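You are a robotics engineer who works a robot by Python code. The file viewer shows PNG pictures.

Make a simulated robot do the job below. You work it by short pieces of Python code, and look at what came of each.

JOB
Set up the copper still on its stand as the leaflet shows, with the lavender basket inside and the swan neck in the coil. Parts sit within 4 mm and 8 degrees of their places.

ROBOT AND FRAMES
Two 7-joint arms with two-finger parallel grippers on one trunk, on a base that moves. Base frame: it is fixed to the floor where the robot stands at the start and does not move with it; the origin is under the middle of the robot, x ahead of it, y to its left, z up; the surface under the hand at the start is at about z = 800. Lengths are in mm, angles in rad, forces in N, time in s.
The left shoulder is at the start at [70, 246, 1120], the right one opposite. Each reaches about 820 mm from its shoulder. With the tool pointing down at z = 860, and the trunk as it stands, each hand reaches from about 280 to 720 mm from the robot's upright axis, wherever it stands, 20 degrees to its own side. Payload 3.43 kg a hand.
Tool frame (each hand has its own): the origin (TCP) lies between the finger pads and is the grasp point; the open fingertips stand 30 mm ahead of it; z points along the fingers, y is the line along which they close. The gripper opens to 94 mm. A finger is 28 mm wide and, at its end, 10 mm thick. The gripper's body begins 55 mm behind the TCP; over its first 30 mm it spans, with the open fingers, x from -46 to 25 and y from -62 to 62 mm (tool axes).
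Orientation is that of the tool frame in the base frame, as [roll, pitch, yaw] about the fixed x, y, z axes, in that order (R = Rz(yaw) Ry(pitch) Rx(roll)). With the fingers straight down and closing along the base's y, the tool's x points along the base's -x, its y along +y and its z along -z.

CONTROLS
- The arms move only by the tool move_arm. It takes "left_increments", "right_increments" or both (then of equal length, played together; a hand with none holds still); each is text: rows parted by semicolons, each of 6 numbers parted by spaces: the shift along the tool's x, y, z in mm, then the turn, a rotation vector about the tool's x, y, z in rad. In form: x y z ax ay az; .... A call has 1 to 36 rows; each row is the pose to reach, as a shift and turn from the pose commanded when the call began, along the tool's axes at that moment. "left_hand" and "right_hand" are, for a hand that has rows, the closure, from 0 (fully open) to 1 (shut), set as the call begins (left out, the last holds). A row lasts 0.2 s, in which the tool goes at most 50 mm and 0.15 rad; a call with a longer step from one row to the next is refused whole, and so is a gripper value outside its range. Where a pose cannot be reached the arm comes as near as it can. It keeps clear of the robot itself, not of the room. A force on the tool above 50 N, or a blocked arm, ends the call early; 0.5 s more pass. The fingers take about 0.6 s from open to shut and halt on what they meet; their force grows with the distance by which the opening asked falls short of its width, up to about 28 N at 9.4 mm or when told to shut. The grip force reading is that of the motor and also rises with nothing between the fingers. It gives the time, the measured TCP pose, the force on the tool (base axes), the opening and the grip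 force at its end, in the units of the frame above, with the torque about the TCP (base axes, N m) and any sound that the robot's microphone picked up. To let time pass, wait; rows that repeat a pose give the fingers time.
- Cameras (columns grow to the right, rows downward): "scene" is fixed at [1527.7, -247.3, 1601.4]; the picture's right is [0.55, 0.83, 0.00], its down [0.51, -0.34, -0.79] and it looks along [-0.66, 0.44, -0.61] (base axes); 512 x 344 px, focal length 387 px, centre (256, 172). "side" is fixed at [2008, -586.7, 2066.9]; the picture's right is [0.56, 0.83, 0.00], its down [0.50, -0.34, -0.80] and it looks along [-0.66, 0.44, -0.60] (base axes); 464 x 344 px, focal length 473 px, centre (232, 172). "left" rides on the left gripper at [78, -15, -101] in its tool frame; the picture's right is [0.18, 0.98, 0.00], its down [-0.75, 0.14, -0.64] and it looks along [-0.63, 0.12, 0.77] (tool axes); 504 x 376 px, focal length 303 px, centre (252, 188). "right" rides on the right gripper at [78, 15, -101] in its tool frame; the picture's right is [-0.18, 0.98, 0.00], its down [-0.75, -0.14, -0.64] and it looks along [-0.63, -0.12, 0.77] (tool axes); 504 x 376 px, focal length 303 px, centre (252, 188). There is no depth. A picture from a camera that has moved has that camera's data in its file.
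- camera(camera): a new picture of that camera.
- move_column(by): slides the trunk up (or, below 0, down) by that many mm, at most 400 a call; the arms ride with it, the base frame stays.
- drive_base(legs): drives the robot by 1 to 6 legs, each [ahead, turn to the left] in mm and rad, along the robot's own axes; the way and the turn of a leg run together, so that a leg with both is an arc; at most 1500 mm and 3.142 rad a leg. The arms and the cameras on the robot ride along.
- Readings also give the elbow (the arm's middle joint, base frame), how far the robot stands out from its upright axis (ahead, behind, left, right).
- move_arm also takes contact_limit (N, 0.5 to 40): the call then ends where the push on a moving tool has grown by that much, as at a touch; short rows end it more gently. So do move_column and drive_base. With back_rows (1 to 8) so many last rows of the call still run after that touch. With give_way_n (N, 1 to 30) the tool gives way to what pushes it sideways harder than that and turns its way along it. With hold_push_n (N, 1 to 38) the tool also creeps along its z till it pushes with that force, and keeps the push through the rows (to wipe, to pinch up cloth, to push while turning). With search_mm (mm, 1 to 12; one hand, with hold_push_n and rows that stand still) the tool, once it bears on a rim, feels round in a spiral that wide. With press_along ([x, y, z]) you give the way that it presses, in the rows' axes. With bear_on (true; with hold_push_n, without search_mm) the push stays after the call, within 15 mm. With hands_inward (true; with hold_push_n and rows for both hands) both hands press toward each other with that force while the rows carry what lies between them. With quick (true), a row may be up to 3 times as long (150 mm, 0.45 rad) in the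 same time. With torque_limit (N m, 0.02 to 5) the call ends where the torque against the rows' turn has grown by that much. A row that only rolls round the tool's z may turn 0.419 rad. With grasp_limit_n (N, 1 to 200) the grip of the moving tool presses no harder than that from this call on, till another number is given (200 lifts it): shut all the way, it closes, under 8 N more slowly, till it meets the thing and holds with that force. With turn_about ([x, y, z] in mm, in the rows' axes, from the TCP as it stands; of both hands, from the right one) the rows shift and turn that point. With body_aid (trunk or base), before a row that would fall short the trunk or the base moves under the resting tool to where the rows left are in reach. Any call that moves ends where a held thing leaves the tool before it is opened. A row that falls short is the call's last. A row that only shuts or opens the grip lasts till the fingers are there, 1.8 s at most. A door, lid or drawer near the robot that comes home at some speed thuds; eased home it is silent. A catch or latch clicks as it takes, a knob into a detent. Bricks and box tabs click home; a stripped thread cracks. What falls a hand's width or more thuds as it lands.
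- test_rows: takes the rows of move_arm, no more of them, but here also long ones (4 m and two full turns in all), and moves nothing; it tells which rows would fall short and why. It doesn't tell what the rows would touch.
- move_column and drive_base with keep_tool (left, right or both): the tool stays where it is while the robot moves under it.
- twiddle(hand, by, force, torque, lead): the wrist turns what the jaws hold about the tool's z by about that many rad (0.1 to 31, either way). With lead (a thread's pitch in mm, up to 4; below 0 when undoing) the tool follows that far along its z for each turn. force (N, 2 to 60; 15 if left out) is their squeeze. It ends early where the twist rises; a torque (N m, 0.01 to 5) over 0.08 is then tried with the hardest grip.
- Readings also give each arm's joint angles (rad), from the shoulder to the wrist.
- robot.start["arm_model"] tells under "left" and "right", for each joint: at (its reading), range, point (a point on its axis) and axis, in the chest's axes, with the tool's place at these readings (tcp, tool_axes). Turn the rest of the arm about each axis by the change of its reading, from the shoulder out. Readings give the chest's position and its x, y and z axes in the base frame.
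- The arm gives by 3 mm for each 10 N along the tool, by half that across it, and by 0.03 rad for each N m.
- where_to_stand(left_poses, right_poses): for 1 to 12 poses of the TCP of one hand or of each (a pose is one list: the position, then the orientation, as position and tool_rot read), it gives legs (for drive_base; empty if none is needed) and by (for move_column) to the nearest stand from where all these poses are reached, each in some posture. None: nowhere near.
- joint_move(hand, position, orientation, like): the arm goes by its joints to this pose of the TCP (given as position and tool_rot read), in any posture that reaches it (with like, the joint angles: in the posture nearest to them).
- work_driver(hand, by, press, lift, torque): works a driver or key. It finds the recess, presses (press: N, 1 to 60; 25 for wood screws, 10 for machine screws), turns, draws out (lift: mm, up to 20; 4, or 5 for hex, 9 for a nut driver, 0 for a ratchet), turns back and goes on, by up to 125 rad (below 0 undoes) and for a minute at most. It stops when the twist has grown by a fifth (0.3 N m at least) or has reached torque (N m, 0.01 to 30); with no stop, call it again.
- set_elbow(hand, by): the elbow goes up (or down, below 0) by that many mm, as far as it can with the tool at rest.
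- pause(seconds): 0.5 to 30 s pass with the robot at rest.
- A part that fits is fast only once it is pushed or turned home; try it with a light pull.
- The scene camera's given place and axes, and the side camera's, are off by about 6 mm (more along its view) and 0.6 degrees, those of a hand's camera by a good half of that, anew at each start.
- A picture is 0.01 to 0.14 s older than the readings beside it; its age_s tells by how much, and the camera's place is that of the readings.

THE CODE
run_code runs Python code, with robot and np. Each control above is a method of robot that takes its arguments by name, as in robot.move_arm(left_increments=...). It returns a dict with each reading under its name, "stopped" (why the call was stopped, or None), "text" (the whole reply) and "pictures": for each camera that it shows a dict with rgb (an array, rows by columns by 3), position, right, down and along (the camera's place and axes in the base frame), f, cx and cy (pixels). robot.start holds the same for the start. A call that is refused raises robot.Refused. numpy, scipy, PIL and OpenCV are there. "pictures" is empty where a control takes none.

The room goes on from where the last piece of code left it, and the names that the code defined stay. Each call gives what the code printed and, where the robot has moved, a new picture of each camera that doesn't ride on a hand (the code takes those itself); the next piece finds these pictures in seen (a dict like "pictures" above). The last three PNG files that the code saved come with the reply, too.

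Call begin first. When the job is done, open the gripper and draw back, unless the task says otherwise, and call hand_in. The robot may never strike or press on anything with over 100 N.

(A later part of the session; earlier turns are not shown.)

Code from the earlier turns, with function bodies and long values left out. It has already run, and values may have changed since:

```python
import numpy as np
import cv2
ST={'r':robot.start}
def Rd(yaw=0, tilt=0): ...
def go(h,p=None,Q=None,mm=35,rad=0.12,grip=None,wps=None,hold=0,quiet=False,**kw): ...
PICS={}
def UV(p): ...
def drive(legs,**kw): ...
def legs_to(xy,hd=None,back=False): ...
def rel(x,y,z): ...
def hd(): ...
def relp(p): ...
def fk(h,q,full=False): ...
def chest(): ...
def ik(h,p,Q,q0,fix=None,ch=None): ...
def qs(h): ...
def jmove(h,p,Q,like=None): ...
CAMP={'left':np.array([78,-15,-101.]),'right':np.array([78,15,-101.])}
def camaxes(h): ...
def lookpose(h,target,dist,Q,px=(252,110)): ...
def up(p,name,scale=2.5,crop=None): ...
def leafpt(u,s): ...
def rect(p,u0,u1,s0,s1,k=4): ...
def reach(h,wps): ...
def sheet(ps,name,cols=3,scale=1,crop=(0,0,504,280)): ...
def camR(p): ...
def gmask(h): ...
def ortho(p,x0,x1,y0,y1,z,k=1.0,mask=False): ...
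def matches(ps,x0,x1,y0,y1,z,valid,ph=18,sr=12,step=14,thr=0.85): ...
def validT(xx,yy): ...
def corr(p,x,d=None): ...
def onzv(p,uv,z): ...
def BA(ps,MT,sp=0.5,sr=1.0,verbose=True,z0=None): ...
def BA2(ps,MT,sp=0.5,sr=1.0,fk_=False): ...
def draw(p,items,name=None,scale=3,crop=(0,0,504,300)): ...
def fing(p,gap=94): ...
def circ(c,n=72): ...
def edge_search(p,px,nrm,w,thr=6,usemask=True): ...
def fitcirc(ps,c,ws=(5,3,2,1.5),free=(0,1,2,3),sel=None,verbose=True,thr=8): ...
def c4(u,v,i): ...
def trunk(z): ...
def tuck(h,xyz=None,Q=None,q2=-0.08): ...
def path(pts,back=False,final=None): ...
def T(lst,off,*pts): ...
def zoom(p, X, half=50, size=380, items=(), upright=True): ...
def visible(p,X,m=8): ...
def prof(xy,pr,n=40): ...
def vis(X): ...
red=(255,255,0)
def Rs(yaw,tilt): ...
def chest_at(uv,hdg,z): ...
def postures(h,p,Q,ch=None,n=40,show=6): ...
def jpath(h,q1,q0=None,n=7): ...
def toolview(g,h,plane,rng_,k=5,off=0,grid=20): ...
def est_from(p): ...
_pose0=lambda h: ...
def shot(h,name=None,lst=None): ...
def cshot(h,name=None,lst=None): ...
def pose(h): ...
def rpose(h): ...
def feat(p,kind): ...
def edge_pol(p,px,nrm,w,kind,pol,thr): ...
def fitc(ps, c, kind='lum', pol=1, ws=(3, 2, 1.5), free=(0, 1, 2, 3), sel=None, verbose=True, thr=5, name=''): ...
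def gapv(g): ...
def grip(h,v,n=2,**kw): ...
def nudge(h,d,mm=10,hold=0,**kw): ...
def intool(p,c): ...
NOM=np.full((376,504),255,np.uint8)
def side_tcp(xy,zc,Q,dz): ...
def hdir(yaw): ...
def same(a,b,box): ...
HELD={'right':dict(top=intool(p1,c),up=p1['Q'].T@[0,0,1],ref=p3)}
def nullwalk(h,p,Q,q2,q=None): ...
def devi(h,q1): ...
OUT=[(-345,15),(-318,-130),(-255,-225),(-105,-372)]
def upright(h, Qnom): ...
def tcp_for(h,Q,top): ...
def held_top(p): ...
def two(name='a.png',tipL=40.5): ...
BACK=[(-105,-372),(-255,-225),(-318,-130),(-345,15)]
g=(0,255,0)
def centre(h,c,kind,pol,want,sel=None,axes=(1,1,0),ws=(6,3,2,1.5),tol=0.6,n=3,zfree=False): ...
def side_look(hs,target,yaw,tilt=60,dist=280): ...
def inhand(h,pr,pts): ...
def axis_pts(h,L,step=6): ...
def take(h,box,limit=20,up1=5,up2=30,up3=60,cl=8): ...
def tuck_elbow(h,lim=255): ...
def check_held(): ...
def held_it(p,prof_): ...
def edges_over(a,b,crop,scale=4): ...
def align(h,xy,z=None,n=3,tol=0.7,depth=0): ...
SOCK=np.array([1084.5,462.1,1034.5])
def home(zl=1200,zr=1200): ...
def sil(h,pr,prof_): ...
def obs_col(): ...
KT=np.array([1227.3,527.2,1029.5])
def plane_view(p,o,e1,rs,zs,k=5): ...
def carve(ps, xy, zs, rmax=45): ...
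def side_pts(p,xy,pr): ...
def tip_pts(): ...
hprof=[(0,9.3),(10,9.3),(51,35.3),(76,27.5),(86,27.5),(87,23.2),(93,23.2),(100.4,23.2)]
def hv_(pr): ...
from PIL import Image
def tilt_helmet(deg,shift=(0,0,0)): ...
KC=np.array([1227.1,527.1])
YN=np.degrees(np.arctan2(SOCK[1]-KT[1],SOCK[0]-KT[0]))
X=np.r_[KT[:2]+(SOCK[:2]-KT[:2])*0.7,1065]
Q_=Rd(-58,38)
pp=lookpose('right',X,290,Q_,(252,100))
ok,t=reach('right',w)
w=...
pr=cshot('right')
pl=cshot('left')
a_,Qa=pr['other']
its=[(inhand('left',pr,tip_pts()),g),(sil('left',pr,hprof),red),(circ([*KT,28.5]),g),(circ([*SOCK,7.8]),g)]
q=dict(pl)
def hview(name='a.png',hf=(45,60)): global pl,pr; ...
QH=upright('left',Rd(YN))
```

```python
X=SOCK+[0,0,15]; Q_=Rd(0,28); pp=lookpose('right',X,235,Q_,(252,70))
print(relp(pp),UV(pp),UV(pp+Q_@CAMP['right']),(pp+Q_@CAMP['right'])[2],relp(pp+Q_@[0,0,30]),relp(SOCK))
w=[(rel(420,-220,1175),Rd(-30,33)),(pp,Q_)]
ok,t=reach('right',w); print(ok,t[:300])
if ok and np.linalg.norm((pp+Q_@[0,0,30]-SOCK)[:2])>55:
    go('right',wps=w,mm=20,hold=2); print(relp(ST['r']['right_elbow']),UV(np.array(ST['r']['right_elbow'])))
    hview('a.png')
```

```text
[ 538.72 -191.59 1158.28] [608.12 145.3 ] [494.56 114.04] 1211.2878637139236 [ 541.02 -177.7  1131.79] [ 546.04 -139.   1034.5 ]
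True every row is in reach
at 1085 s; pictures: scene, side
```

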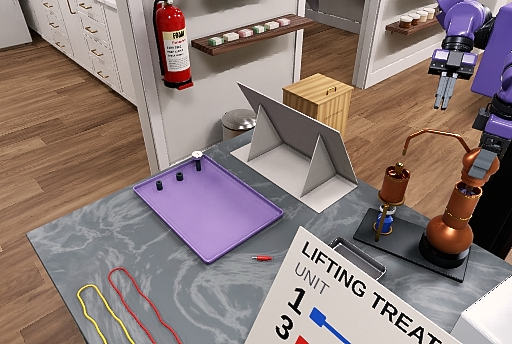

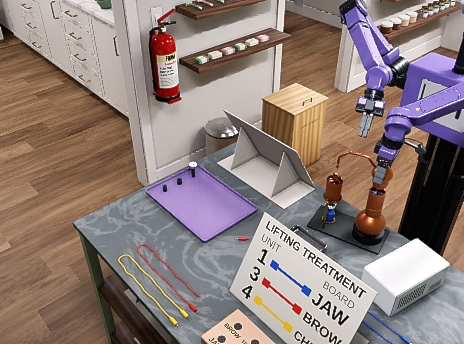

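```python
X=SOCK+[0,0,15]; Q_=Rd(5,38); pp=lookpose('right',X,250,Q_,(252,85))
print(relp(pp),UV(pp),UV(pp+Q_@CAMP['right']),(pp+Q_@CAMP['right'])[2],relp(pp+Q_@[0,0,30]),relp(SOCK))
w=[(rel(420,-220,1175),Rd(-30,38)),(pp,Q_)]
ok,t=reach('right',w); print(ok,t[:300])
if ok and np.linalg.norm((pp+Q_@[0,0,30]-SOCK)[:2])>55:
    go('right',wps=w,mm=20,hold=2); print(relp(ST['r']['right_elbow']),UV(np.array(ST['r']['right_elbow'])))
    hview('a.png')
```

```text
[ 537.8  -227.92 1146.55] [571.77 145.25] [448.51 123.62] 1178.4700936305114 [ 539.21 -209.51 1122.91] [ 546.04 -139.   1034.5 ]
True every row is in reach
right t 1088.8 p [994.5, 456.7, 1146.0] rot [-3.14, 0.667, -3.052] F [-0.9, -0.2, -0.4] T [0.0, -0.02, 0.04] gap 4.7 gf 0.1 stopped None
  >> ["right joints allow a turn about the tool's z of: [4.712, -2.443]", 'stops so far: 4']
[ 223.26 -478.51 1336.9 ] [ 313.66 -163.14]
top [1226.77  525.43 1154.03] tip [1085.12  462.58 1064.08] up [ 0.   -0.01  1.  ]
at 1089 s; pictures: scene, side, a.png
```

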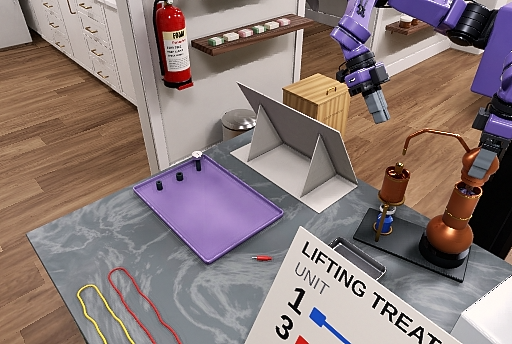

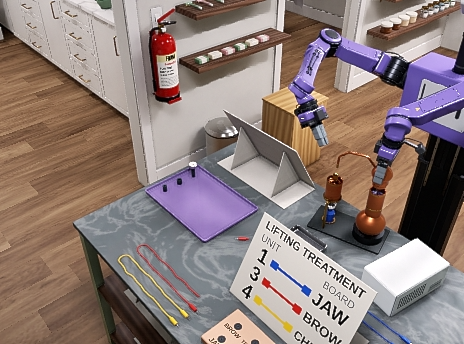

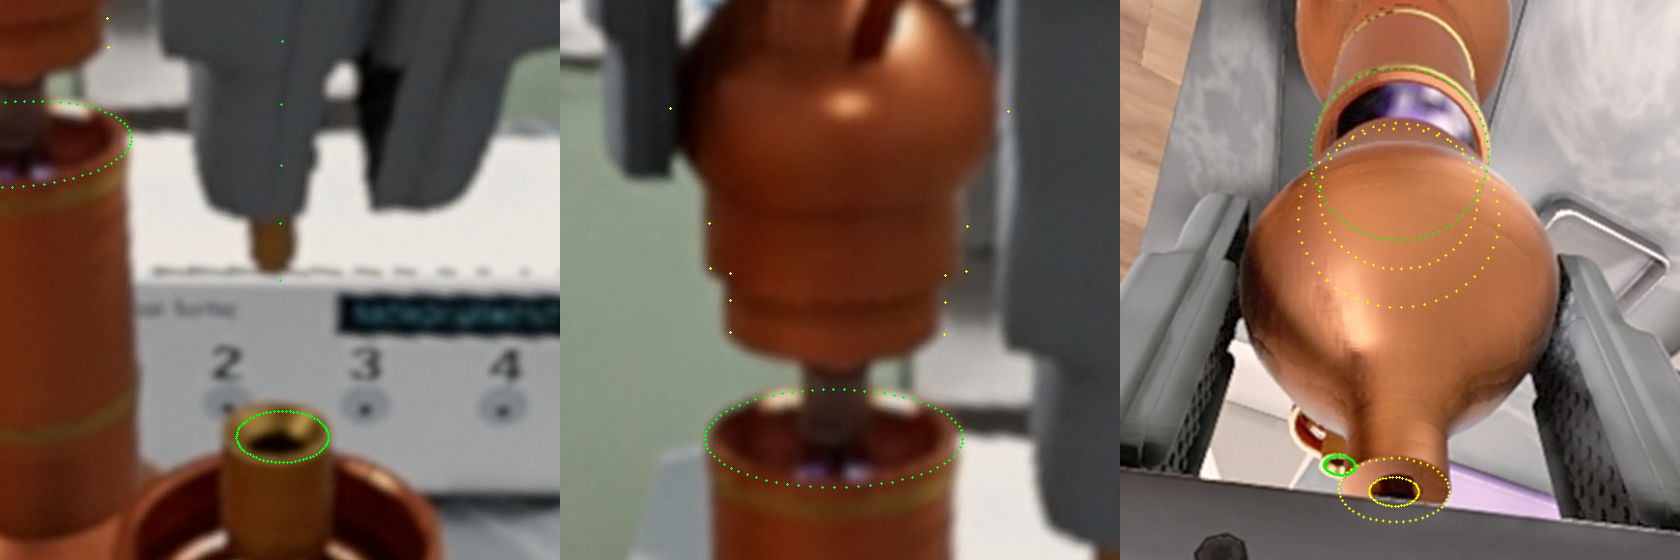

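```python
ud=np.r_[np.cos(np.radians(YN)),np.sin(np.radians(YN)),0]
KH=KC+ud[:2]*0.5
go('left',tcp_for('left',QH,[*KH,1135]),QH,mm=3,hold=2,quiet=True,contact_limit=3)
p=align('left',KH,1134.5,depth=100,tol=0.6)
hview('a.png',(35,45))
```

```text
off [-0.63 -1.24 -0.36]
off [ 0.06  0.04 -0.69]
top [1226.76  526.98 1135.19] tip [1085.73  462.21 1045.63] up [0. 0. 1.]
at 1092 s; pictures: scene, side, a.png
```

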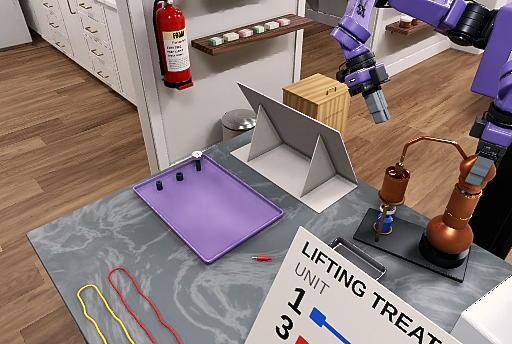

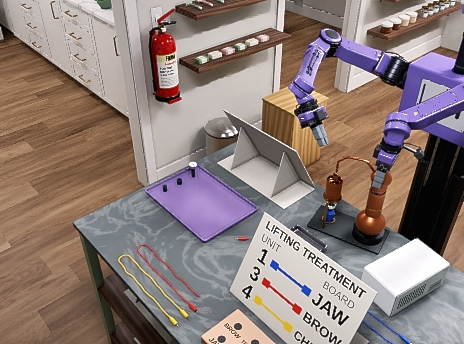

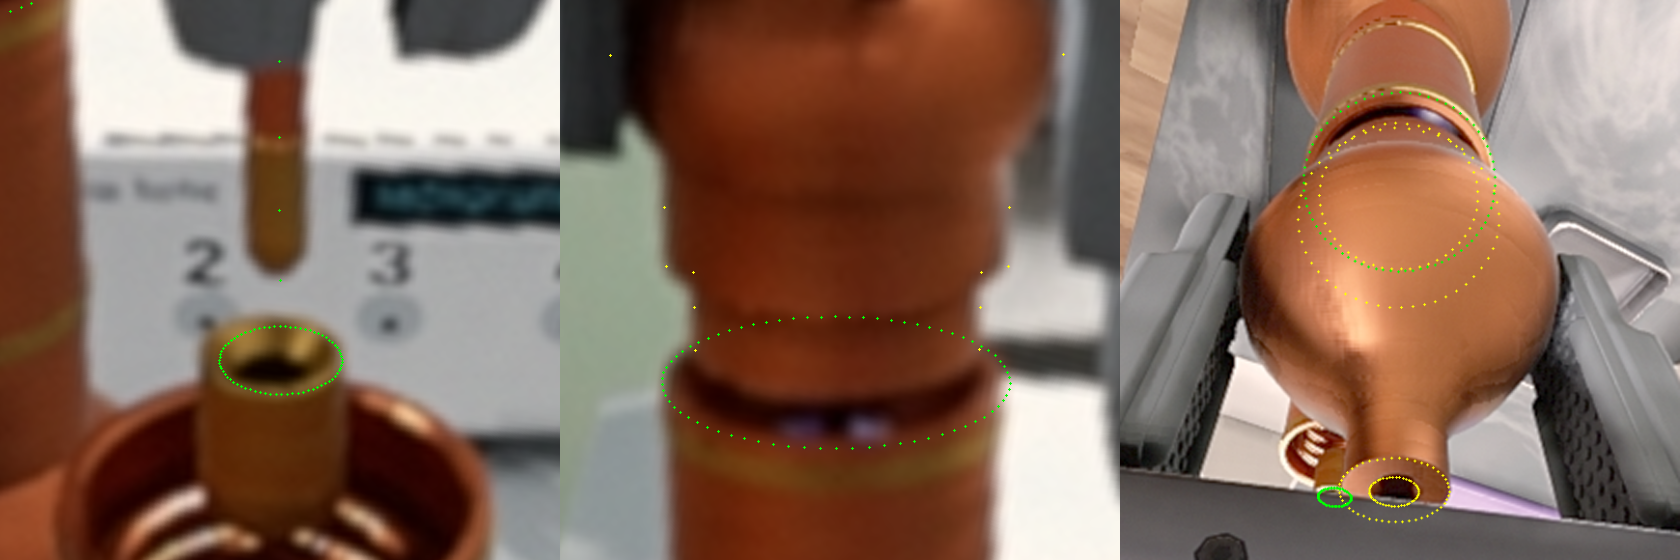

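```python
r=go('left',tcp_for('left',QH,[*KH,1111]),QH,mm=0.8,hold=1,contact_limit=3)
hview('a.png',(35,45))
```

```text
left t 1097.8 p [1229.7, 527.0, 1081.3] rot [-3.141, 0.058, 0.431] F [-0.5, 0.2, -1.4] T [0.03, 0.02, 0.0] gap 70.8 gf 27.9 stopped stopped in row 29 (left hand): the force on the tool changed by as much as was asked; the commanded pose now lies on the row's line, as far along as the tool got
  >> ["left joints allow a turn about the tool's z of: [4.014, -1.396]", 'stops so far: 4', "stopped in row 29 (left hand): the force on the tool changed by as much as was asked; the commanded pose now lies on the row's line, as far along as the tool got"]
top [1226.49  526.26 1115.24] tip [1085.91  462.08 1024.54] up [-0. -0.  1.]
at 1098 s; pictures: scene, side, a.png
```

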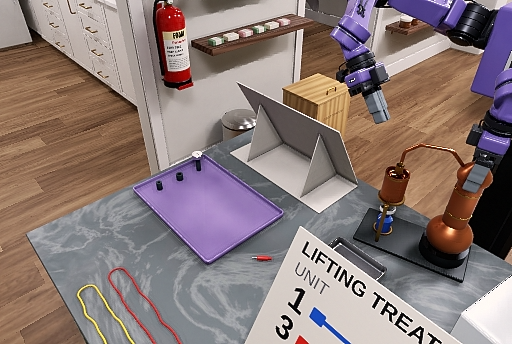

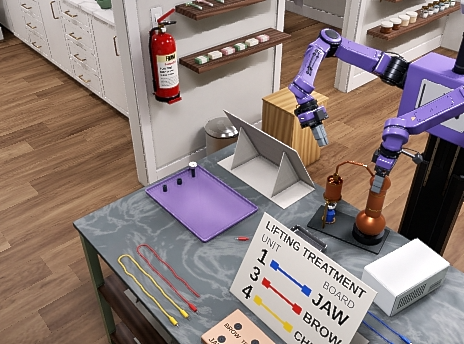

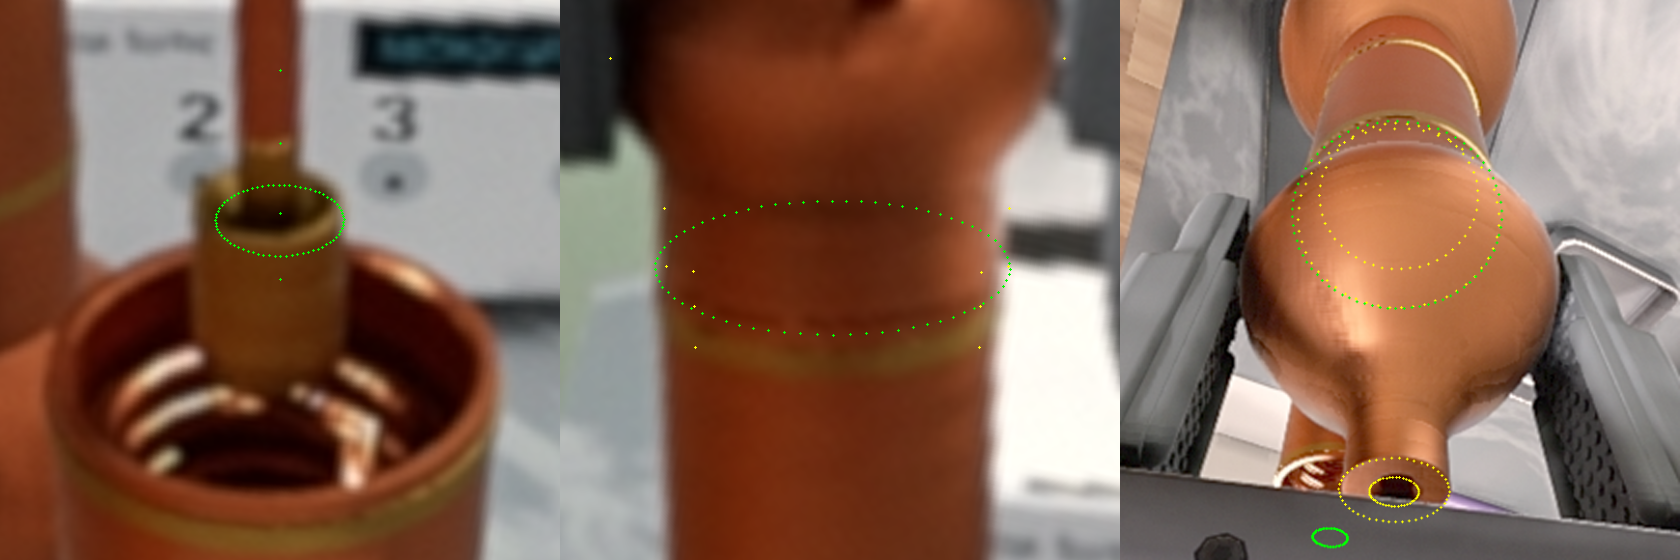

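```python
pr0=pr
grip('left',gapv(78),n=3); grip('left',0.0,n=3)
nudge('left',[0,0,30],mm=4,contact_limit=4,quiet=True); nudge('left',[0,0,75],mm=12,hold=2)
HH=HELD['left']; HELD['left']=None
pr=cshot('right'); pl=cshot('left'); pl['mask']=NOM
HT_=np.array([*KC,1115.3])
its=[(circ([*KT,28.5]),g),(circ([*SOCK,7.8]),g),(circ([*HT_,9.3]),red)]
sheet([zoom(pr,SOCK,35,560,its),zoom(pr,KT+[0,0,20],60,560,its),zoom(pl,HT_,50,560,its)],'a.png',3)
```

```text
left t 1098.8 p [1229.8, 527.2, 1081.6] rot [3.141, 0.058, 0.431] F [0.4, 0.1, 0.4] T [0.05, -0.02, 0.03] gap 77.9 gf 0.0 stopped None
  >> ["left joints allow a turn about the tool's z of: [4.014, -1.396]", 'stops so far: 4']
left t 1099.8 p [1229.6, 527.1, 1081.4] rot [3.141, 0.058, 0.431] F [0.3, -0.6, -0.3] T [0.0, 0.0, -0.04] gap 94.0 gf 0.1 stopped None
  >> ["left joints allow a turn about the tool's z of: [4.014, -1.396]", 'stops so far: 4']
left t 1103.8 p [1229.5, 527.6, 1189.1] rot [3.141, 0.058, 0.431] F [-1.1, -0.1, -0.2] T [-0.02, 0.01, -0.01] gap 94.0 gf 0.1 stopped None
  >> ["left joints allow a turn about the tool's z of: [4.014, -1.745]", 'stops so far: 4']
at 1104 s; pictures: scene, side, a.png
```

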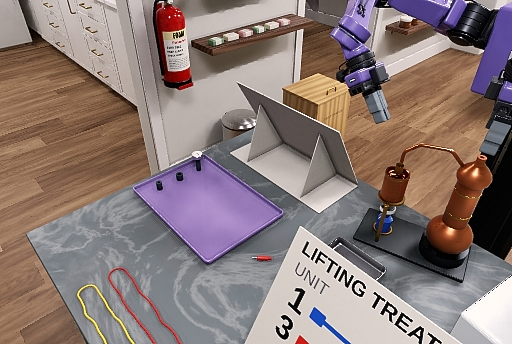

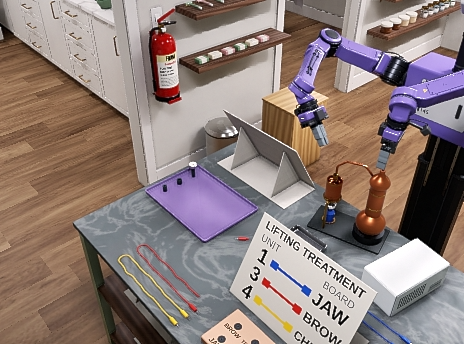

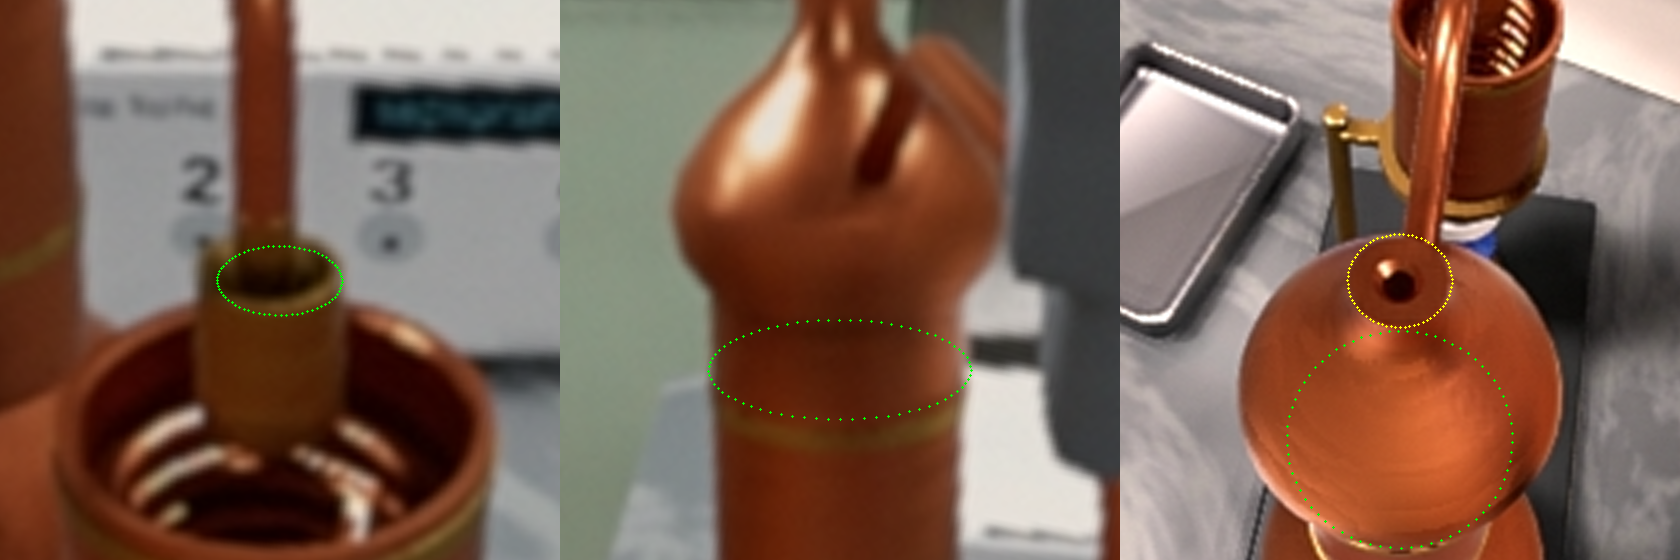

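```python
nudge('right',[0,0,60],mm=15,quiet=True)
if home(1220,1220):
    grip('right',0.0,n=2)
    print(path(BACK+[(-360,600)],back=True,final=8))
THX=np.array([545.4,169.1,870.]); print(relp(THX),hd())
```

```text
chest [1131.1, 1025.5, 1250.9]
left elbow [ 208.06  248.8  1505.7 ] [583.0, 272.0, 309.0, 382.0]
right elbow [ 227.57 -310.16 1486.7 ] [583.0, 272.0, 309.0, 382.0]
right t 1114.0 p [1050.0, 482.3, 1217.9] rot [3.14, -0.005, 1.733] F [0.5, 0.6, 0.1] T [-0.01, -0.03, 0.0] gap 93.7 gf 0.0 stopped None
  >> ["right joints allow a turn about the tool's z of: [2.618, -5.236]", 'stops so far: 4']
base [1131.5 1026. ] uv [ 785.89 -400.52] hd 11.6 out [582.0, 272.0, 309.0, 381.0] stopped None ['stops so far: 4']
base [253.9 879.2] uv [-103.6  -377.29] hd 9.5 out [581.0, 272.0, 309.0, 381.0] stopped None ['stops so far: 4']
base [254.8 879.4] uv [-102.68 -377.36] hd 52.6 out [582.0, 272.0, 309.0, 382.0] stopped None ['stops so far: 4']
base [124.3 701.2] uv [-256.71 -219.06] hd 53.3 out [583.0, 272.0, 309.0, 381.0] stopped None ['stops so far: 4']
base [ 77.4 611.1] uv [-315.69 -136.36] hd 63.3 out [583.0, 272.0, 309.0, 380.0] stopped None ['stops so far: 4']
base [ 72.5 456.7] uv [-342.03   15.85] hd 87.9 out [579.0, 272.0, 309.0, 381.0] stopped None ['stops so far: 4']
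base [ 138.9 -120.1] uv [-356.56  596.28] hd 8.6 out [581.0, 272.0, 309.0, 380.0] stopped None ['stops so far: 4']
True
[445.15 225.21 870.  ] 8.594366926962348
at 1143 s; pictures: scene, side
```

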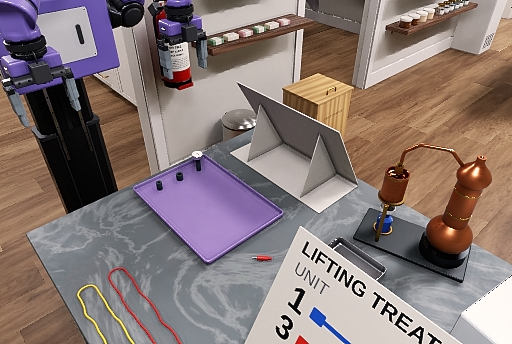

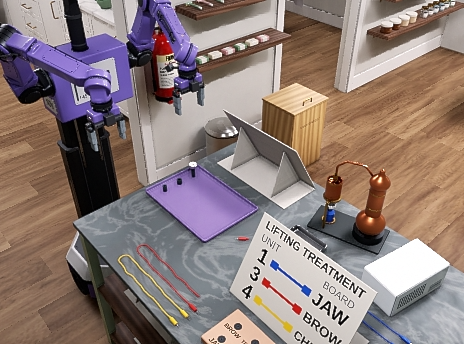

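```python
grip('left',gapv(60),n=2)
VT=[]; ims=[]
for yw,off in ((8,10),(-45,10)):
    Q_=Rd(yw); pp=np.array([*THX[:2],955.])+Q_@np.array([off,0,0.])
    a_,Qa=pose('left'); w=[(np.r_[pp[:2],max(a_[2]-100,pp[2])],Q_),(pp,Q_)]
    ok,t=reach('left',w); print(ok or t[:200])
    if ok:
        go('left',wps=w,mm=20,hold=2,quiet=True); p=cshot('left',lst=VT); p['mask']=NOM
        nd=np.array([np.cos(np.radians(8)),np.sin(np.radians(8)),0])
        ims.append(zoom(p,THX,35,600,[(circ([*THX,16.9]),g),(np.array([THX+nd*s for s in (18,21,24,-18,-21)]),red)]))
sheet(ims,'a.png',2); print(ST['r']['left_elbow'])
```

```text
left t 1143.8 p [628.2, 129.2, 1219.5] rot [-3.141, 0.003, -2.991] F [-1.3, 0.2, 0.4] T [0.04, -0.01, -0.04] gap 60.0 gf 0.2 stopped None
  >> ["left joints allow a turn about the tool's z of: [5.236, -1.745]", 'stops so far: 4']
True
True
[375.1, 234.1, 1432.5]
at 1150 s; pictures: scene, side, a.png
```

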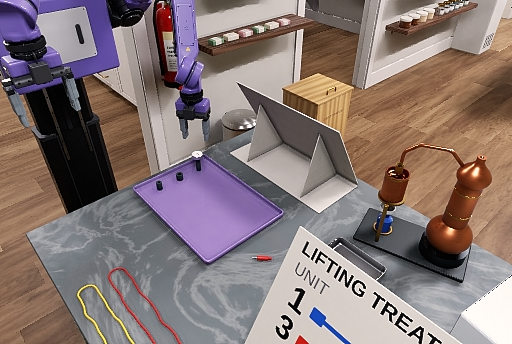

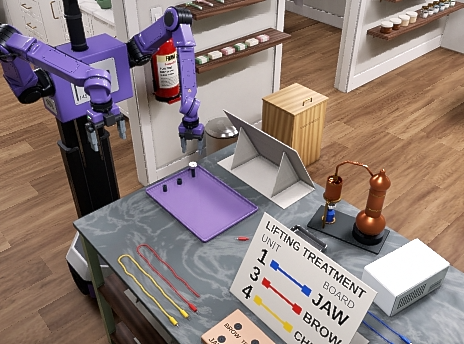

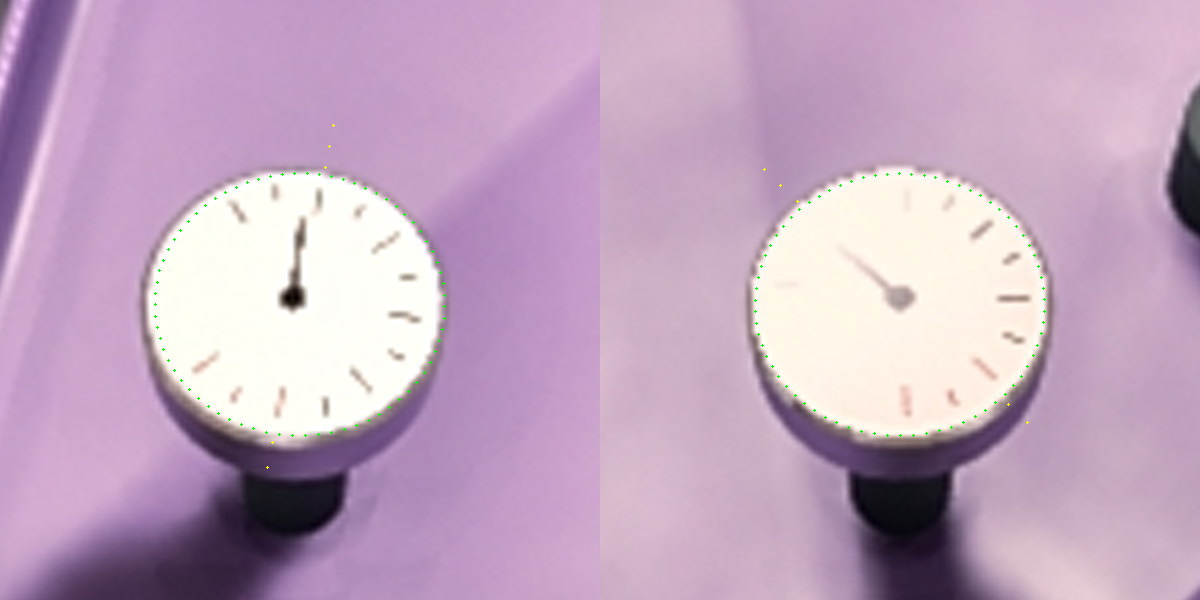

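```python
c=fitc(VT,[*THX,17],'lum',-1,ws=(4,2,1.5)); print(c)
print(list(PICS.keys()))
import os,glob; print(sorted(glob.glob('*.png'),key=os.path.getmtime)[:60])
for n in ('LB','LT','LS','LU'): print(n,type(globals()[n]),np.shape(globals()[n]) if not isinstance(globals()[n],dict) else '')
```

```text
circle [544.68 169.55 871.66  17.01] n 142 med 0.25
[544.68 169.55 871.66  17.01]
['l0', 'l1', 'l2', 'l3', 'l4', 'l5', 'l6', 'r1', 'r2', 'leaf440_235', 'leaf335_235', 'leaf230_235', 'leaf125_235', 'leaf440_145', 'leaf335_145', 'leaf230_145', 'leaf125_145', 'leaf440_55', 'leaf335_55', 'leaf230_55', 'leaf125_55', 'l7', 'c0', 'g0', 'r0.png']
['l.png', 'r.png', 's.png', 'l0.png', 'l1.png', 'l2.png', 'l3.png', 'l4.png', 'l5.png', 'l6.png', 'd.png', 'r1.png', 'r2.png', 'row0.png', 'row1.png', 'row2.png', 'l7.png', 'b.png', 'a.png']
LB <class 'numpy.ndarray'> (3,)
LT <class 'numpy.ndarray'> (3,)
LS <class 'numpy.ndarray'> (3,)
LU <class 'numpy.ndarray'> (3,)
at 1150 s; pictures: none, as the robot has not moved
```

View /tmp/row2.png

```text
The path /tmp/row2.png does not exist. Please provide a valid path.
```

```python
print(os.getcwd())
ks=[k for k in PICS if k.startswith('leaf')]
sheet([np.asarray(PICS[k]['rgb'])[::-1,::-1].copy() for k in ks],'a.png',4)
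Image.open('row2.png').save('b.png')
```

```text
/workdir/runs/start0
at 1150 s; pictures: b.png
```

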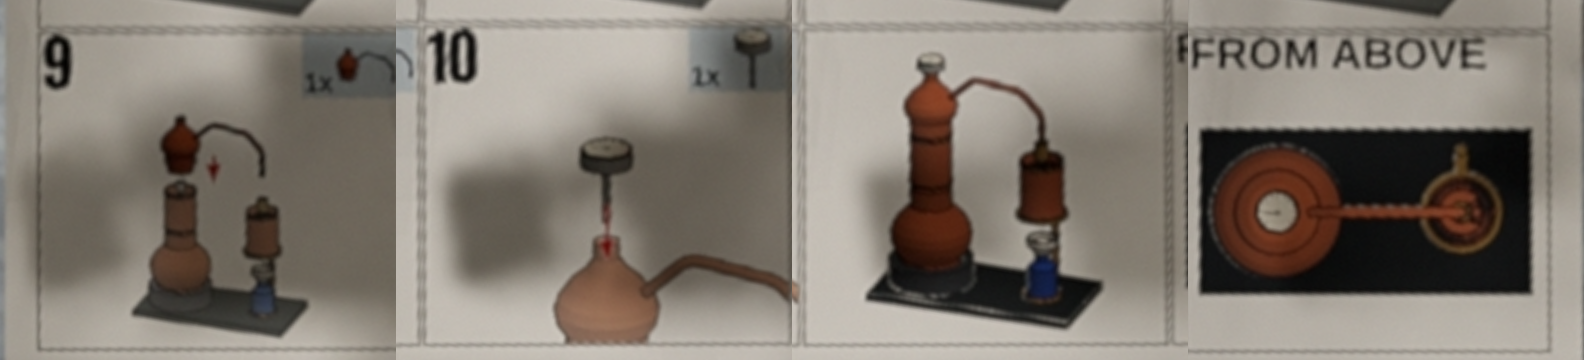

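```python
THX=c[:3].copy(); YG=-45; QG=Rd(YG)
grip('left',gapv(52),n=2)
go('left',[*THX[:2],THX[2]+45],QG,mm=10,hold=2,quiet=True)
cc,p=centre('left',np.r_[THX,17.0],'lum',-1,np.array([0,0,0.]),ws=(5,3,1.5))
go('left',[*cc[:2],THX[2]+14.5],QG,mm=3,hold=2,contact_limit=4)
cc,p=centre('left',cc,'lum',-1,np.array([0,0,0.]),ws=(5,3,1.5))
draw(p,[(circ(cc),g)],'a.png',4,(160,60,350,250))
```

```text
left t 1150.9 p [538.7, 176.6, 954.0] rot [-3.141, 0.005, 2.352] F [0.5, 0.6, -0.2] T [-0.02, 0.02, 0.0] gap 52.0 gf 0.1 stopped None
  >> ["left joints allow a turn about the tool's z of: [3.316, -3.142]", 'stops so far: 4']
in tool [-0.37  0.4  43.99]
left t 1154.8 p [544.5, 171.0, 887.4] rot [-3.139, 0.004, 2.354] F [-0.5, 0.1, 1.0] T [0.01, -0.01, 0.02] gap 52.0 gf 0.1 stopped None
  >> ["left joints allow a turn about the tool's z of: [3.316, -3.84]", 'stops so far: 4']
in tool [ 0.63 -0.28 15.2 ]
in tool [-0.4  -0.15 14.24]
at 1156 s; pictures: scene, side, a.png
```

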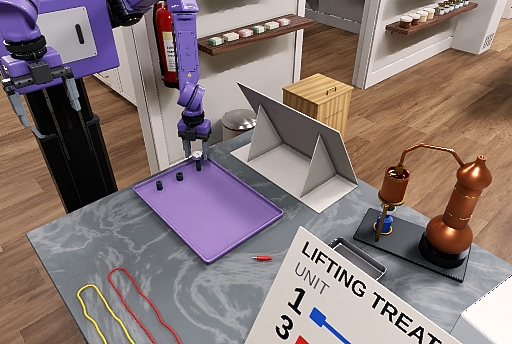

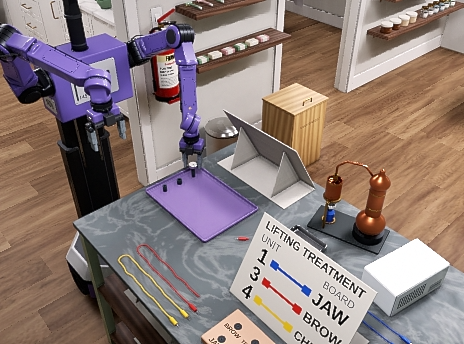

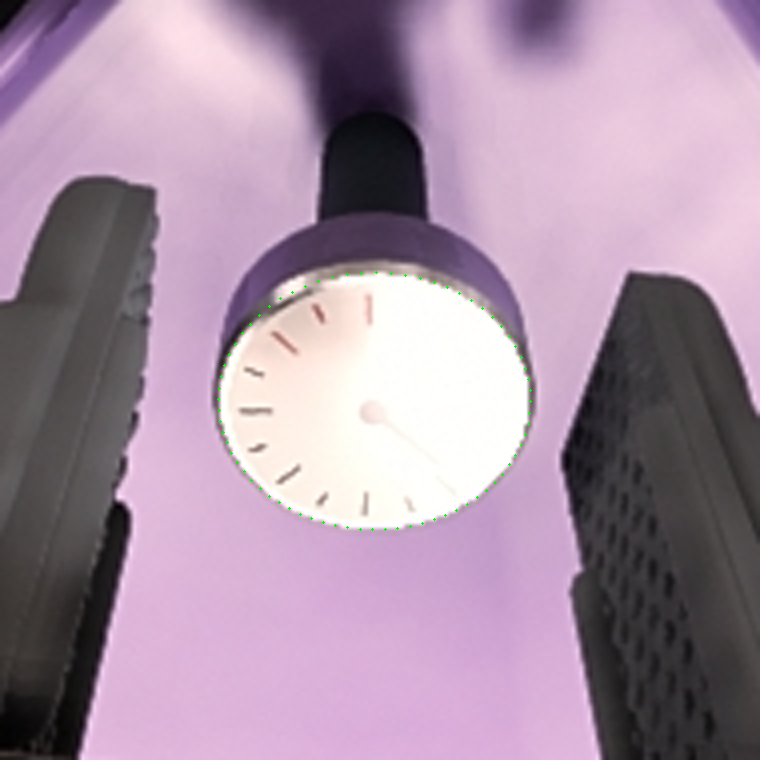

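```python
THX=cc[:3].copy(); bx=(210,115,298,195)
p1,p3=take('left',bx,18,up1=5,up2=60,up3=40,cl=6)
c1=fitc([p1],np.r_[THX,17.0],'lum',-1,free=(0,1),ws=(3,1.5))
tp=intool(p1,c1); print(tp)
HELD['left']=dict(top=tp,up=p1['Q'].T@np.array([0,0,1.]),ref=p3,box=bx)
sheet([draw(p1,held_it(p1,[(0,17.0),(11,17.6)]),None,3,(160,20,350,250)),draw(p3,held_it(p3,[(0,17.0),(11,17.6)])+[(np.array([held_top(p3)-s*(p3['Q']@HELD['left']['up']) for s in range(20,71,10)]),g)],None,3,(160,20,350,250))],'a.png',2)
```

```text
left t 1157.9 p [544.6, 170.6, 887.2] rot [-3.142, 0.006, 2.355] F [0.4, -0.6, 0.2] T [-0.01, -0.02, 0.01] gap 34.8 gf 16.9 stopped None
  >> ["left joints allow a turn about the tool's z of: [3.316, -3.84]", 'stops so far: 4']
left t 1159.2 p [543.9, 170.2, 891.5] rot [3.14, 0.005, 2.352] F [0.3, 0.4, -0.2] T [-0.03, -0.04, 0.04] gap 34.8 gf 16.4 stopped None
  >> ["left joints allow a turn about the tool's z of: [3.316, -3.665]", 'stops so far: 4']
(np.int64(0), np.int64(0), 0.99)
left t 1163.7 p [544.7, 170.6, 951.6] rot [3.14, 0.005, 2.352] F [0.0, -0.2, -0.5] T [-0.01, 0.01, 0.01] gap 34.8 gf 16.3 stopped None
  >> ["left joints allow a turn about the tool's z of: [3.316, -3.142]", 'stops so far: 4']
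left t 1165.1 p [544.6, 169.6, 991.4] rot [-3.139, 0.006, 2.355] F [0.7, -0.1, 1.0] T [0.0, 0.01, 0.0] gap 34.8 gf 16.6 stopped None
  >> ["left joints allow a turn about the tool's z of: [3.491, -2.793]", 'stops so far: 4']
(np.int64(0), np.int64(0), 0.95)
 circle [544.5  169.64 871.66  17.  ] n 60 med 0.31
[-0.35 -0.38 14.75]
at 1165 s; pictures: scene, side, a.png
```

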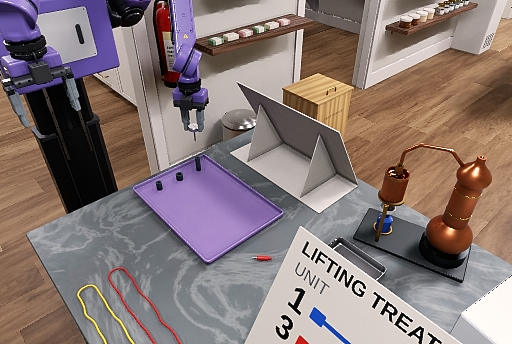

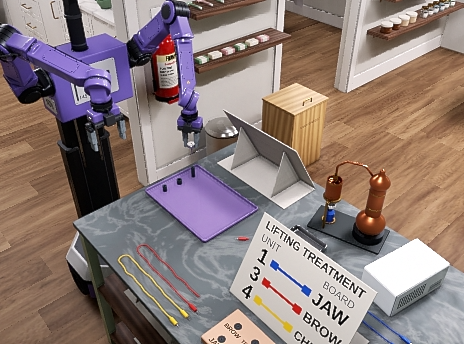

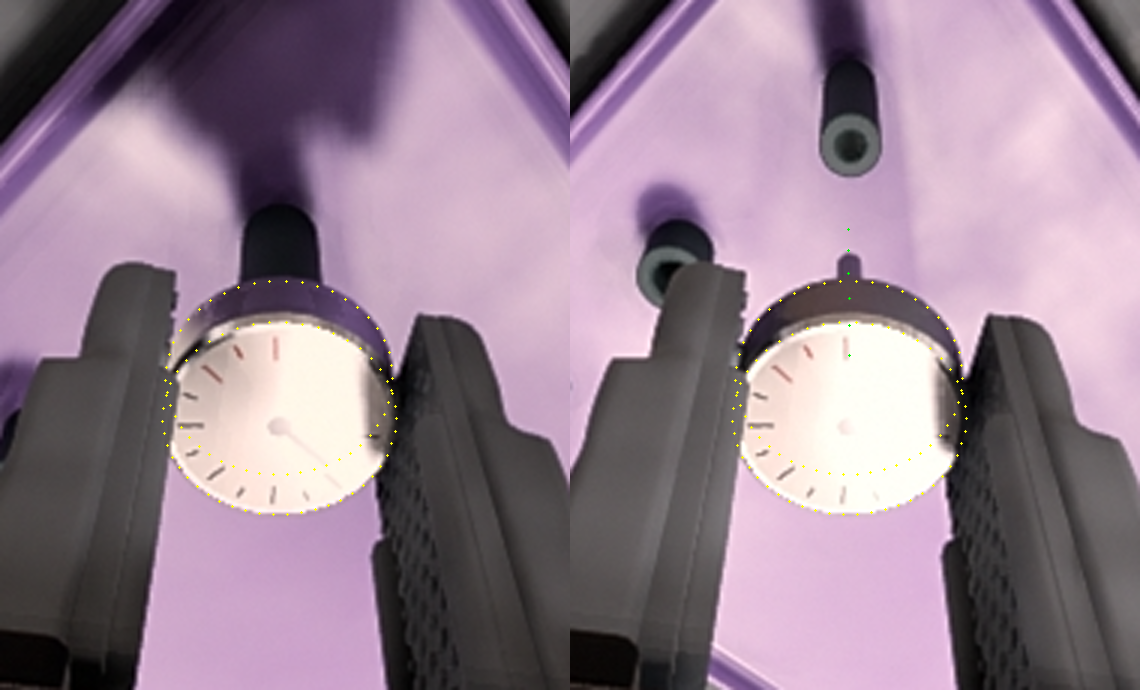

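```python
if home(1230,1220):
    print(path(OUT+[(790,-390)],final=-82))
check_held(); print(relp(KT))
```

```text
chest [139.6, -119.6, 1250.4]
left elbow [ 203.11  249.14 1508.1 ] [580.0, 272.0, 309.0, 382.0]
right elbow [ 223.86 -308.82 1490.6 ] [580.0, 272.0, 309.0, 382.0]
base [ 140.9 -117.1] uv [-354.16  593.59] hd 95.7 out [580.0, 272.0, 309.0, 381.0] stopped None ['stops so far: 4']
base [ 63.9 451.8] uv [-351.23   19.51] hd 97.1 out [581.0, 272.0, 309.0, 381.0] stopped None ['stops so far: 4']
base [ 74.  609.8] uv [-319.24 -135.55] hd 85.9 out [583.0, 272.0, 309.0, 381.0] stopped None ['stops so far: 4']
base [130.7 706.2] uv [-249.68 -223.12] hd 62.2 out [578.0, 272.0, 309.0, 381.0] stopped None ['stops so far: 4']
base [251.5 872.4] uv [-106.92 -370.89] hd 53.8 out [579.0, 272.0, 309.0, 381.0] stopped None ['stops so far: 4']
base [252.2 874. ] uv [-106.01 -372.38] hd 8.5 out [580.0, 272.0, 309.0, 380.0] stopped None ['stops so far: 4']
base [1114.5 1004.7] uv [ 766.09 -381.8 ] hd -83.7 out [580.0, 272.0, 309.0, 381.0] stopped None ['stops so far: 4']
True
left gap 34.8 (np.int64(0), np.int64(0), 0.81)
[ 486.98   59.8  1029.5 ]
at 1200 s; pictures: scene, side
```

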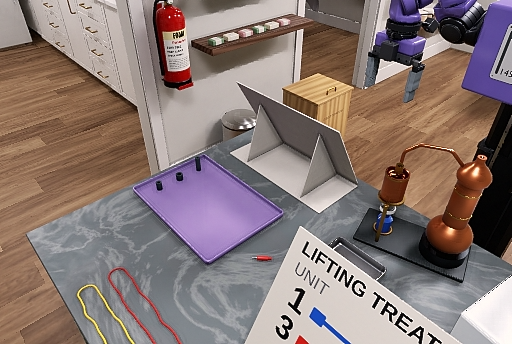

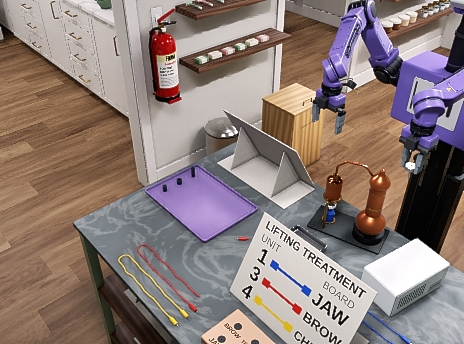

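```python
grip('right',gapv(60),n=2)
X=HT_+[0,0,20]; Q_=Rd(12,42); pp=lookpose('right',X,300,Q_,(252,100))
print(relp(pp),UV(pp+Q_@CAMP['right']),(pp+Q_@CAMP['right'])[2],pp+Q_@[0,0,30])
a_,Qa=pose('right'); w=[(a_+[0,0,20],Qa),(pp,Q_)]
ok,t=reach('right',w); print(ok,t[:300])
QT=upright('left',Rd(-32))
wl=[(tcp_for('left',QT,[*KC,1115.3+58+40]),QT)]
ok2,t=reach('left',wl+[(tcp_for('left',QT,[*KC,1122]),QT)]); print(ok2,t[:300])
```

```text
right t 1201.2 p [1002.5, 467.9, 1219.3] rot [-3.141, 0.0, 1.675] F [0.1, -0.2, -0.9] T [0.02, -0.02, 0.03] gap 60.3 gf 0.1 stopped None
  >> ["right joints allow a turn about the tool's z of: [2.618, -5.236]", 'stops so far: 4']
[ 494.57  -86.29 1236.59] [538.18 103.66] 1259.76791148646 [1102.56  507.83 1214.29]
True every row is in reach
True every row is in reach
at 1201 s; pictures: scene, side
```

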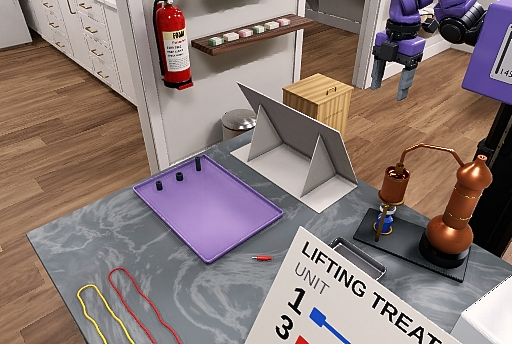

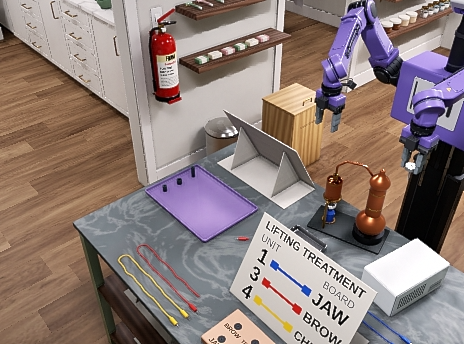

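```python
Q_=Rd(15,46); pp=lookpose('right',X,325,Q_,(252,100)); print(pp+Q_@[0,0,30])
a_,Qa=pose('right'); w=[(pp,Q_)]
ok,t=reach('right',w); print(ok,t[:300])
def tview(name='a.png',hf=35,Ls=56):
    global pr,pl
    pr=cshot('right'); pl=cshot('left'); pl['mask']=NOM; pr['other']=pose('left'); a_,Qa=pr['other']
    up=Qa@HELD['left']['up']; tp=held_top(pl)
    its=[(np.array([tp-up*s for s in (Ls,Ls-10,Ls-20,Ls-30)]),red),(circ([*HT_,9.3]),g),(circ([*HT_,4.2],) [::3],g)]
    sheet([zoom(pr,HT_+[0,0,22],hf*1.3,700,its+[(sil('left',pr,[(0,17.6),(11,17.6)]),red)]),zoom(pl,HT_,hf*0.7,700,its)],name,2)
    print('top',tp,'tip',tp-up*Ls,'up',up)
if ok:
    go('right',wps=w,mm=15,rad=0.08,hold=2); print(relp(ST['r']['right_elbow']))
    go('left',wps=wl,mm=15,rad=0.08,hold=2)
    go('left',tcp_for('left',QT,[*KC,1115.3+56+20]),QT,mm=5,hold=2,quiet=True,contact_limit=3)
    tview()
```

```text
[1075.69  495.74 1214.09]
True every row is in reach
right t 1206.4 p [1054.5, 490.0, 1235.1] rot [3.14, 0.802, -2.88] F [0.5, 0.2, -0.1] T [-0.02, -0.02, 0.01] gap 60.3 gf 0.0 stopped None
  >> ["right joints allow a turn about the tool's z of: [4.538, -2.967]", 'stops so far: 4']
[ 247.78 -442.72 1366.6 ]
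left t 1209.3 p [1226.5, 527.5, 1228.7] rot [3.14, 0.005, 2.584] F [-0.3, 0.9, 1.3] T [0.02, 0.03, -0.04] gap 34.8 gf 16.9 stopped None
  >> ["left joints allow a turn about the tool's z of: [6.283, -0.873]", 'stops so far: 4']
top [1226.21  527.59 1191.26] tip [1226.18  527.66 1135.26] up [ 0. -0.  1.]
at 1211 s; pictures: scene, side, a.png
```

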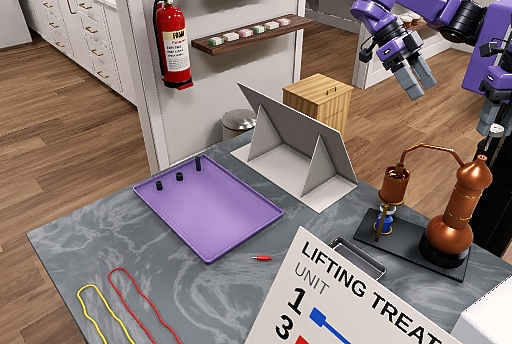

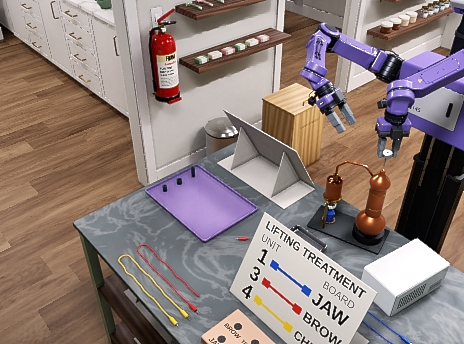

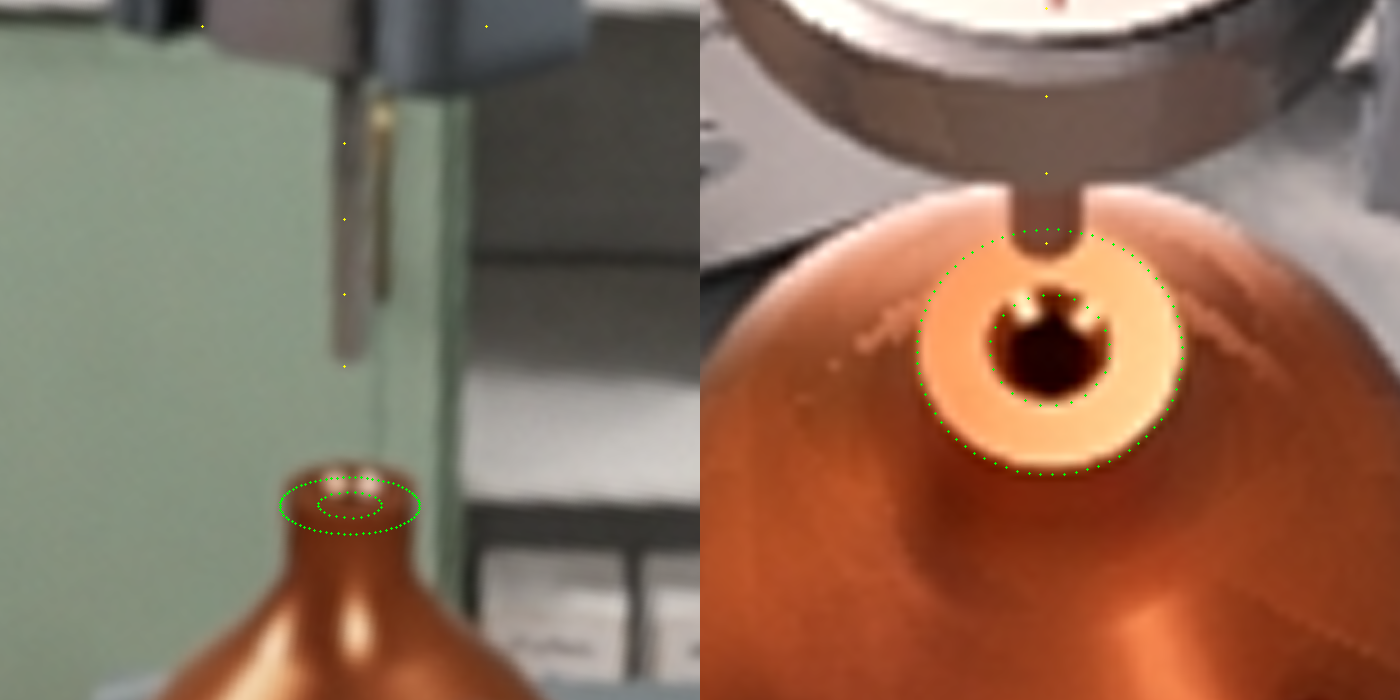

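```python
go('left',tcp_for('left',QT,[*KC,1115.3+56+5]),QT,mm=3,hold=2,quiet=True,contact_limit=3)
p=align('left',KC+[0.1,0],1115.3+56+4.5,depth=56,tol=0.5,n=4)
tview(hf=25)
```

```text
off [-0.22  0.39 -1.28]
top [1227.43  526.65 1177.08] tip [1227.42  526.71 1121.08] up [ 0. -0.  1.]
at 1213 s; pictures: scene, side, a.png
```

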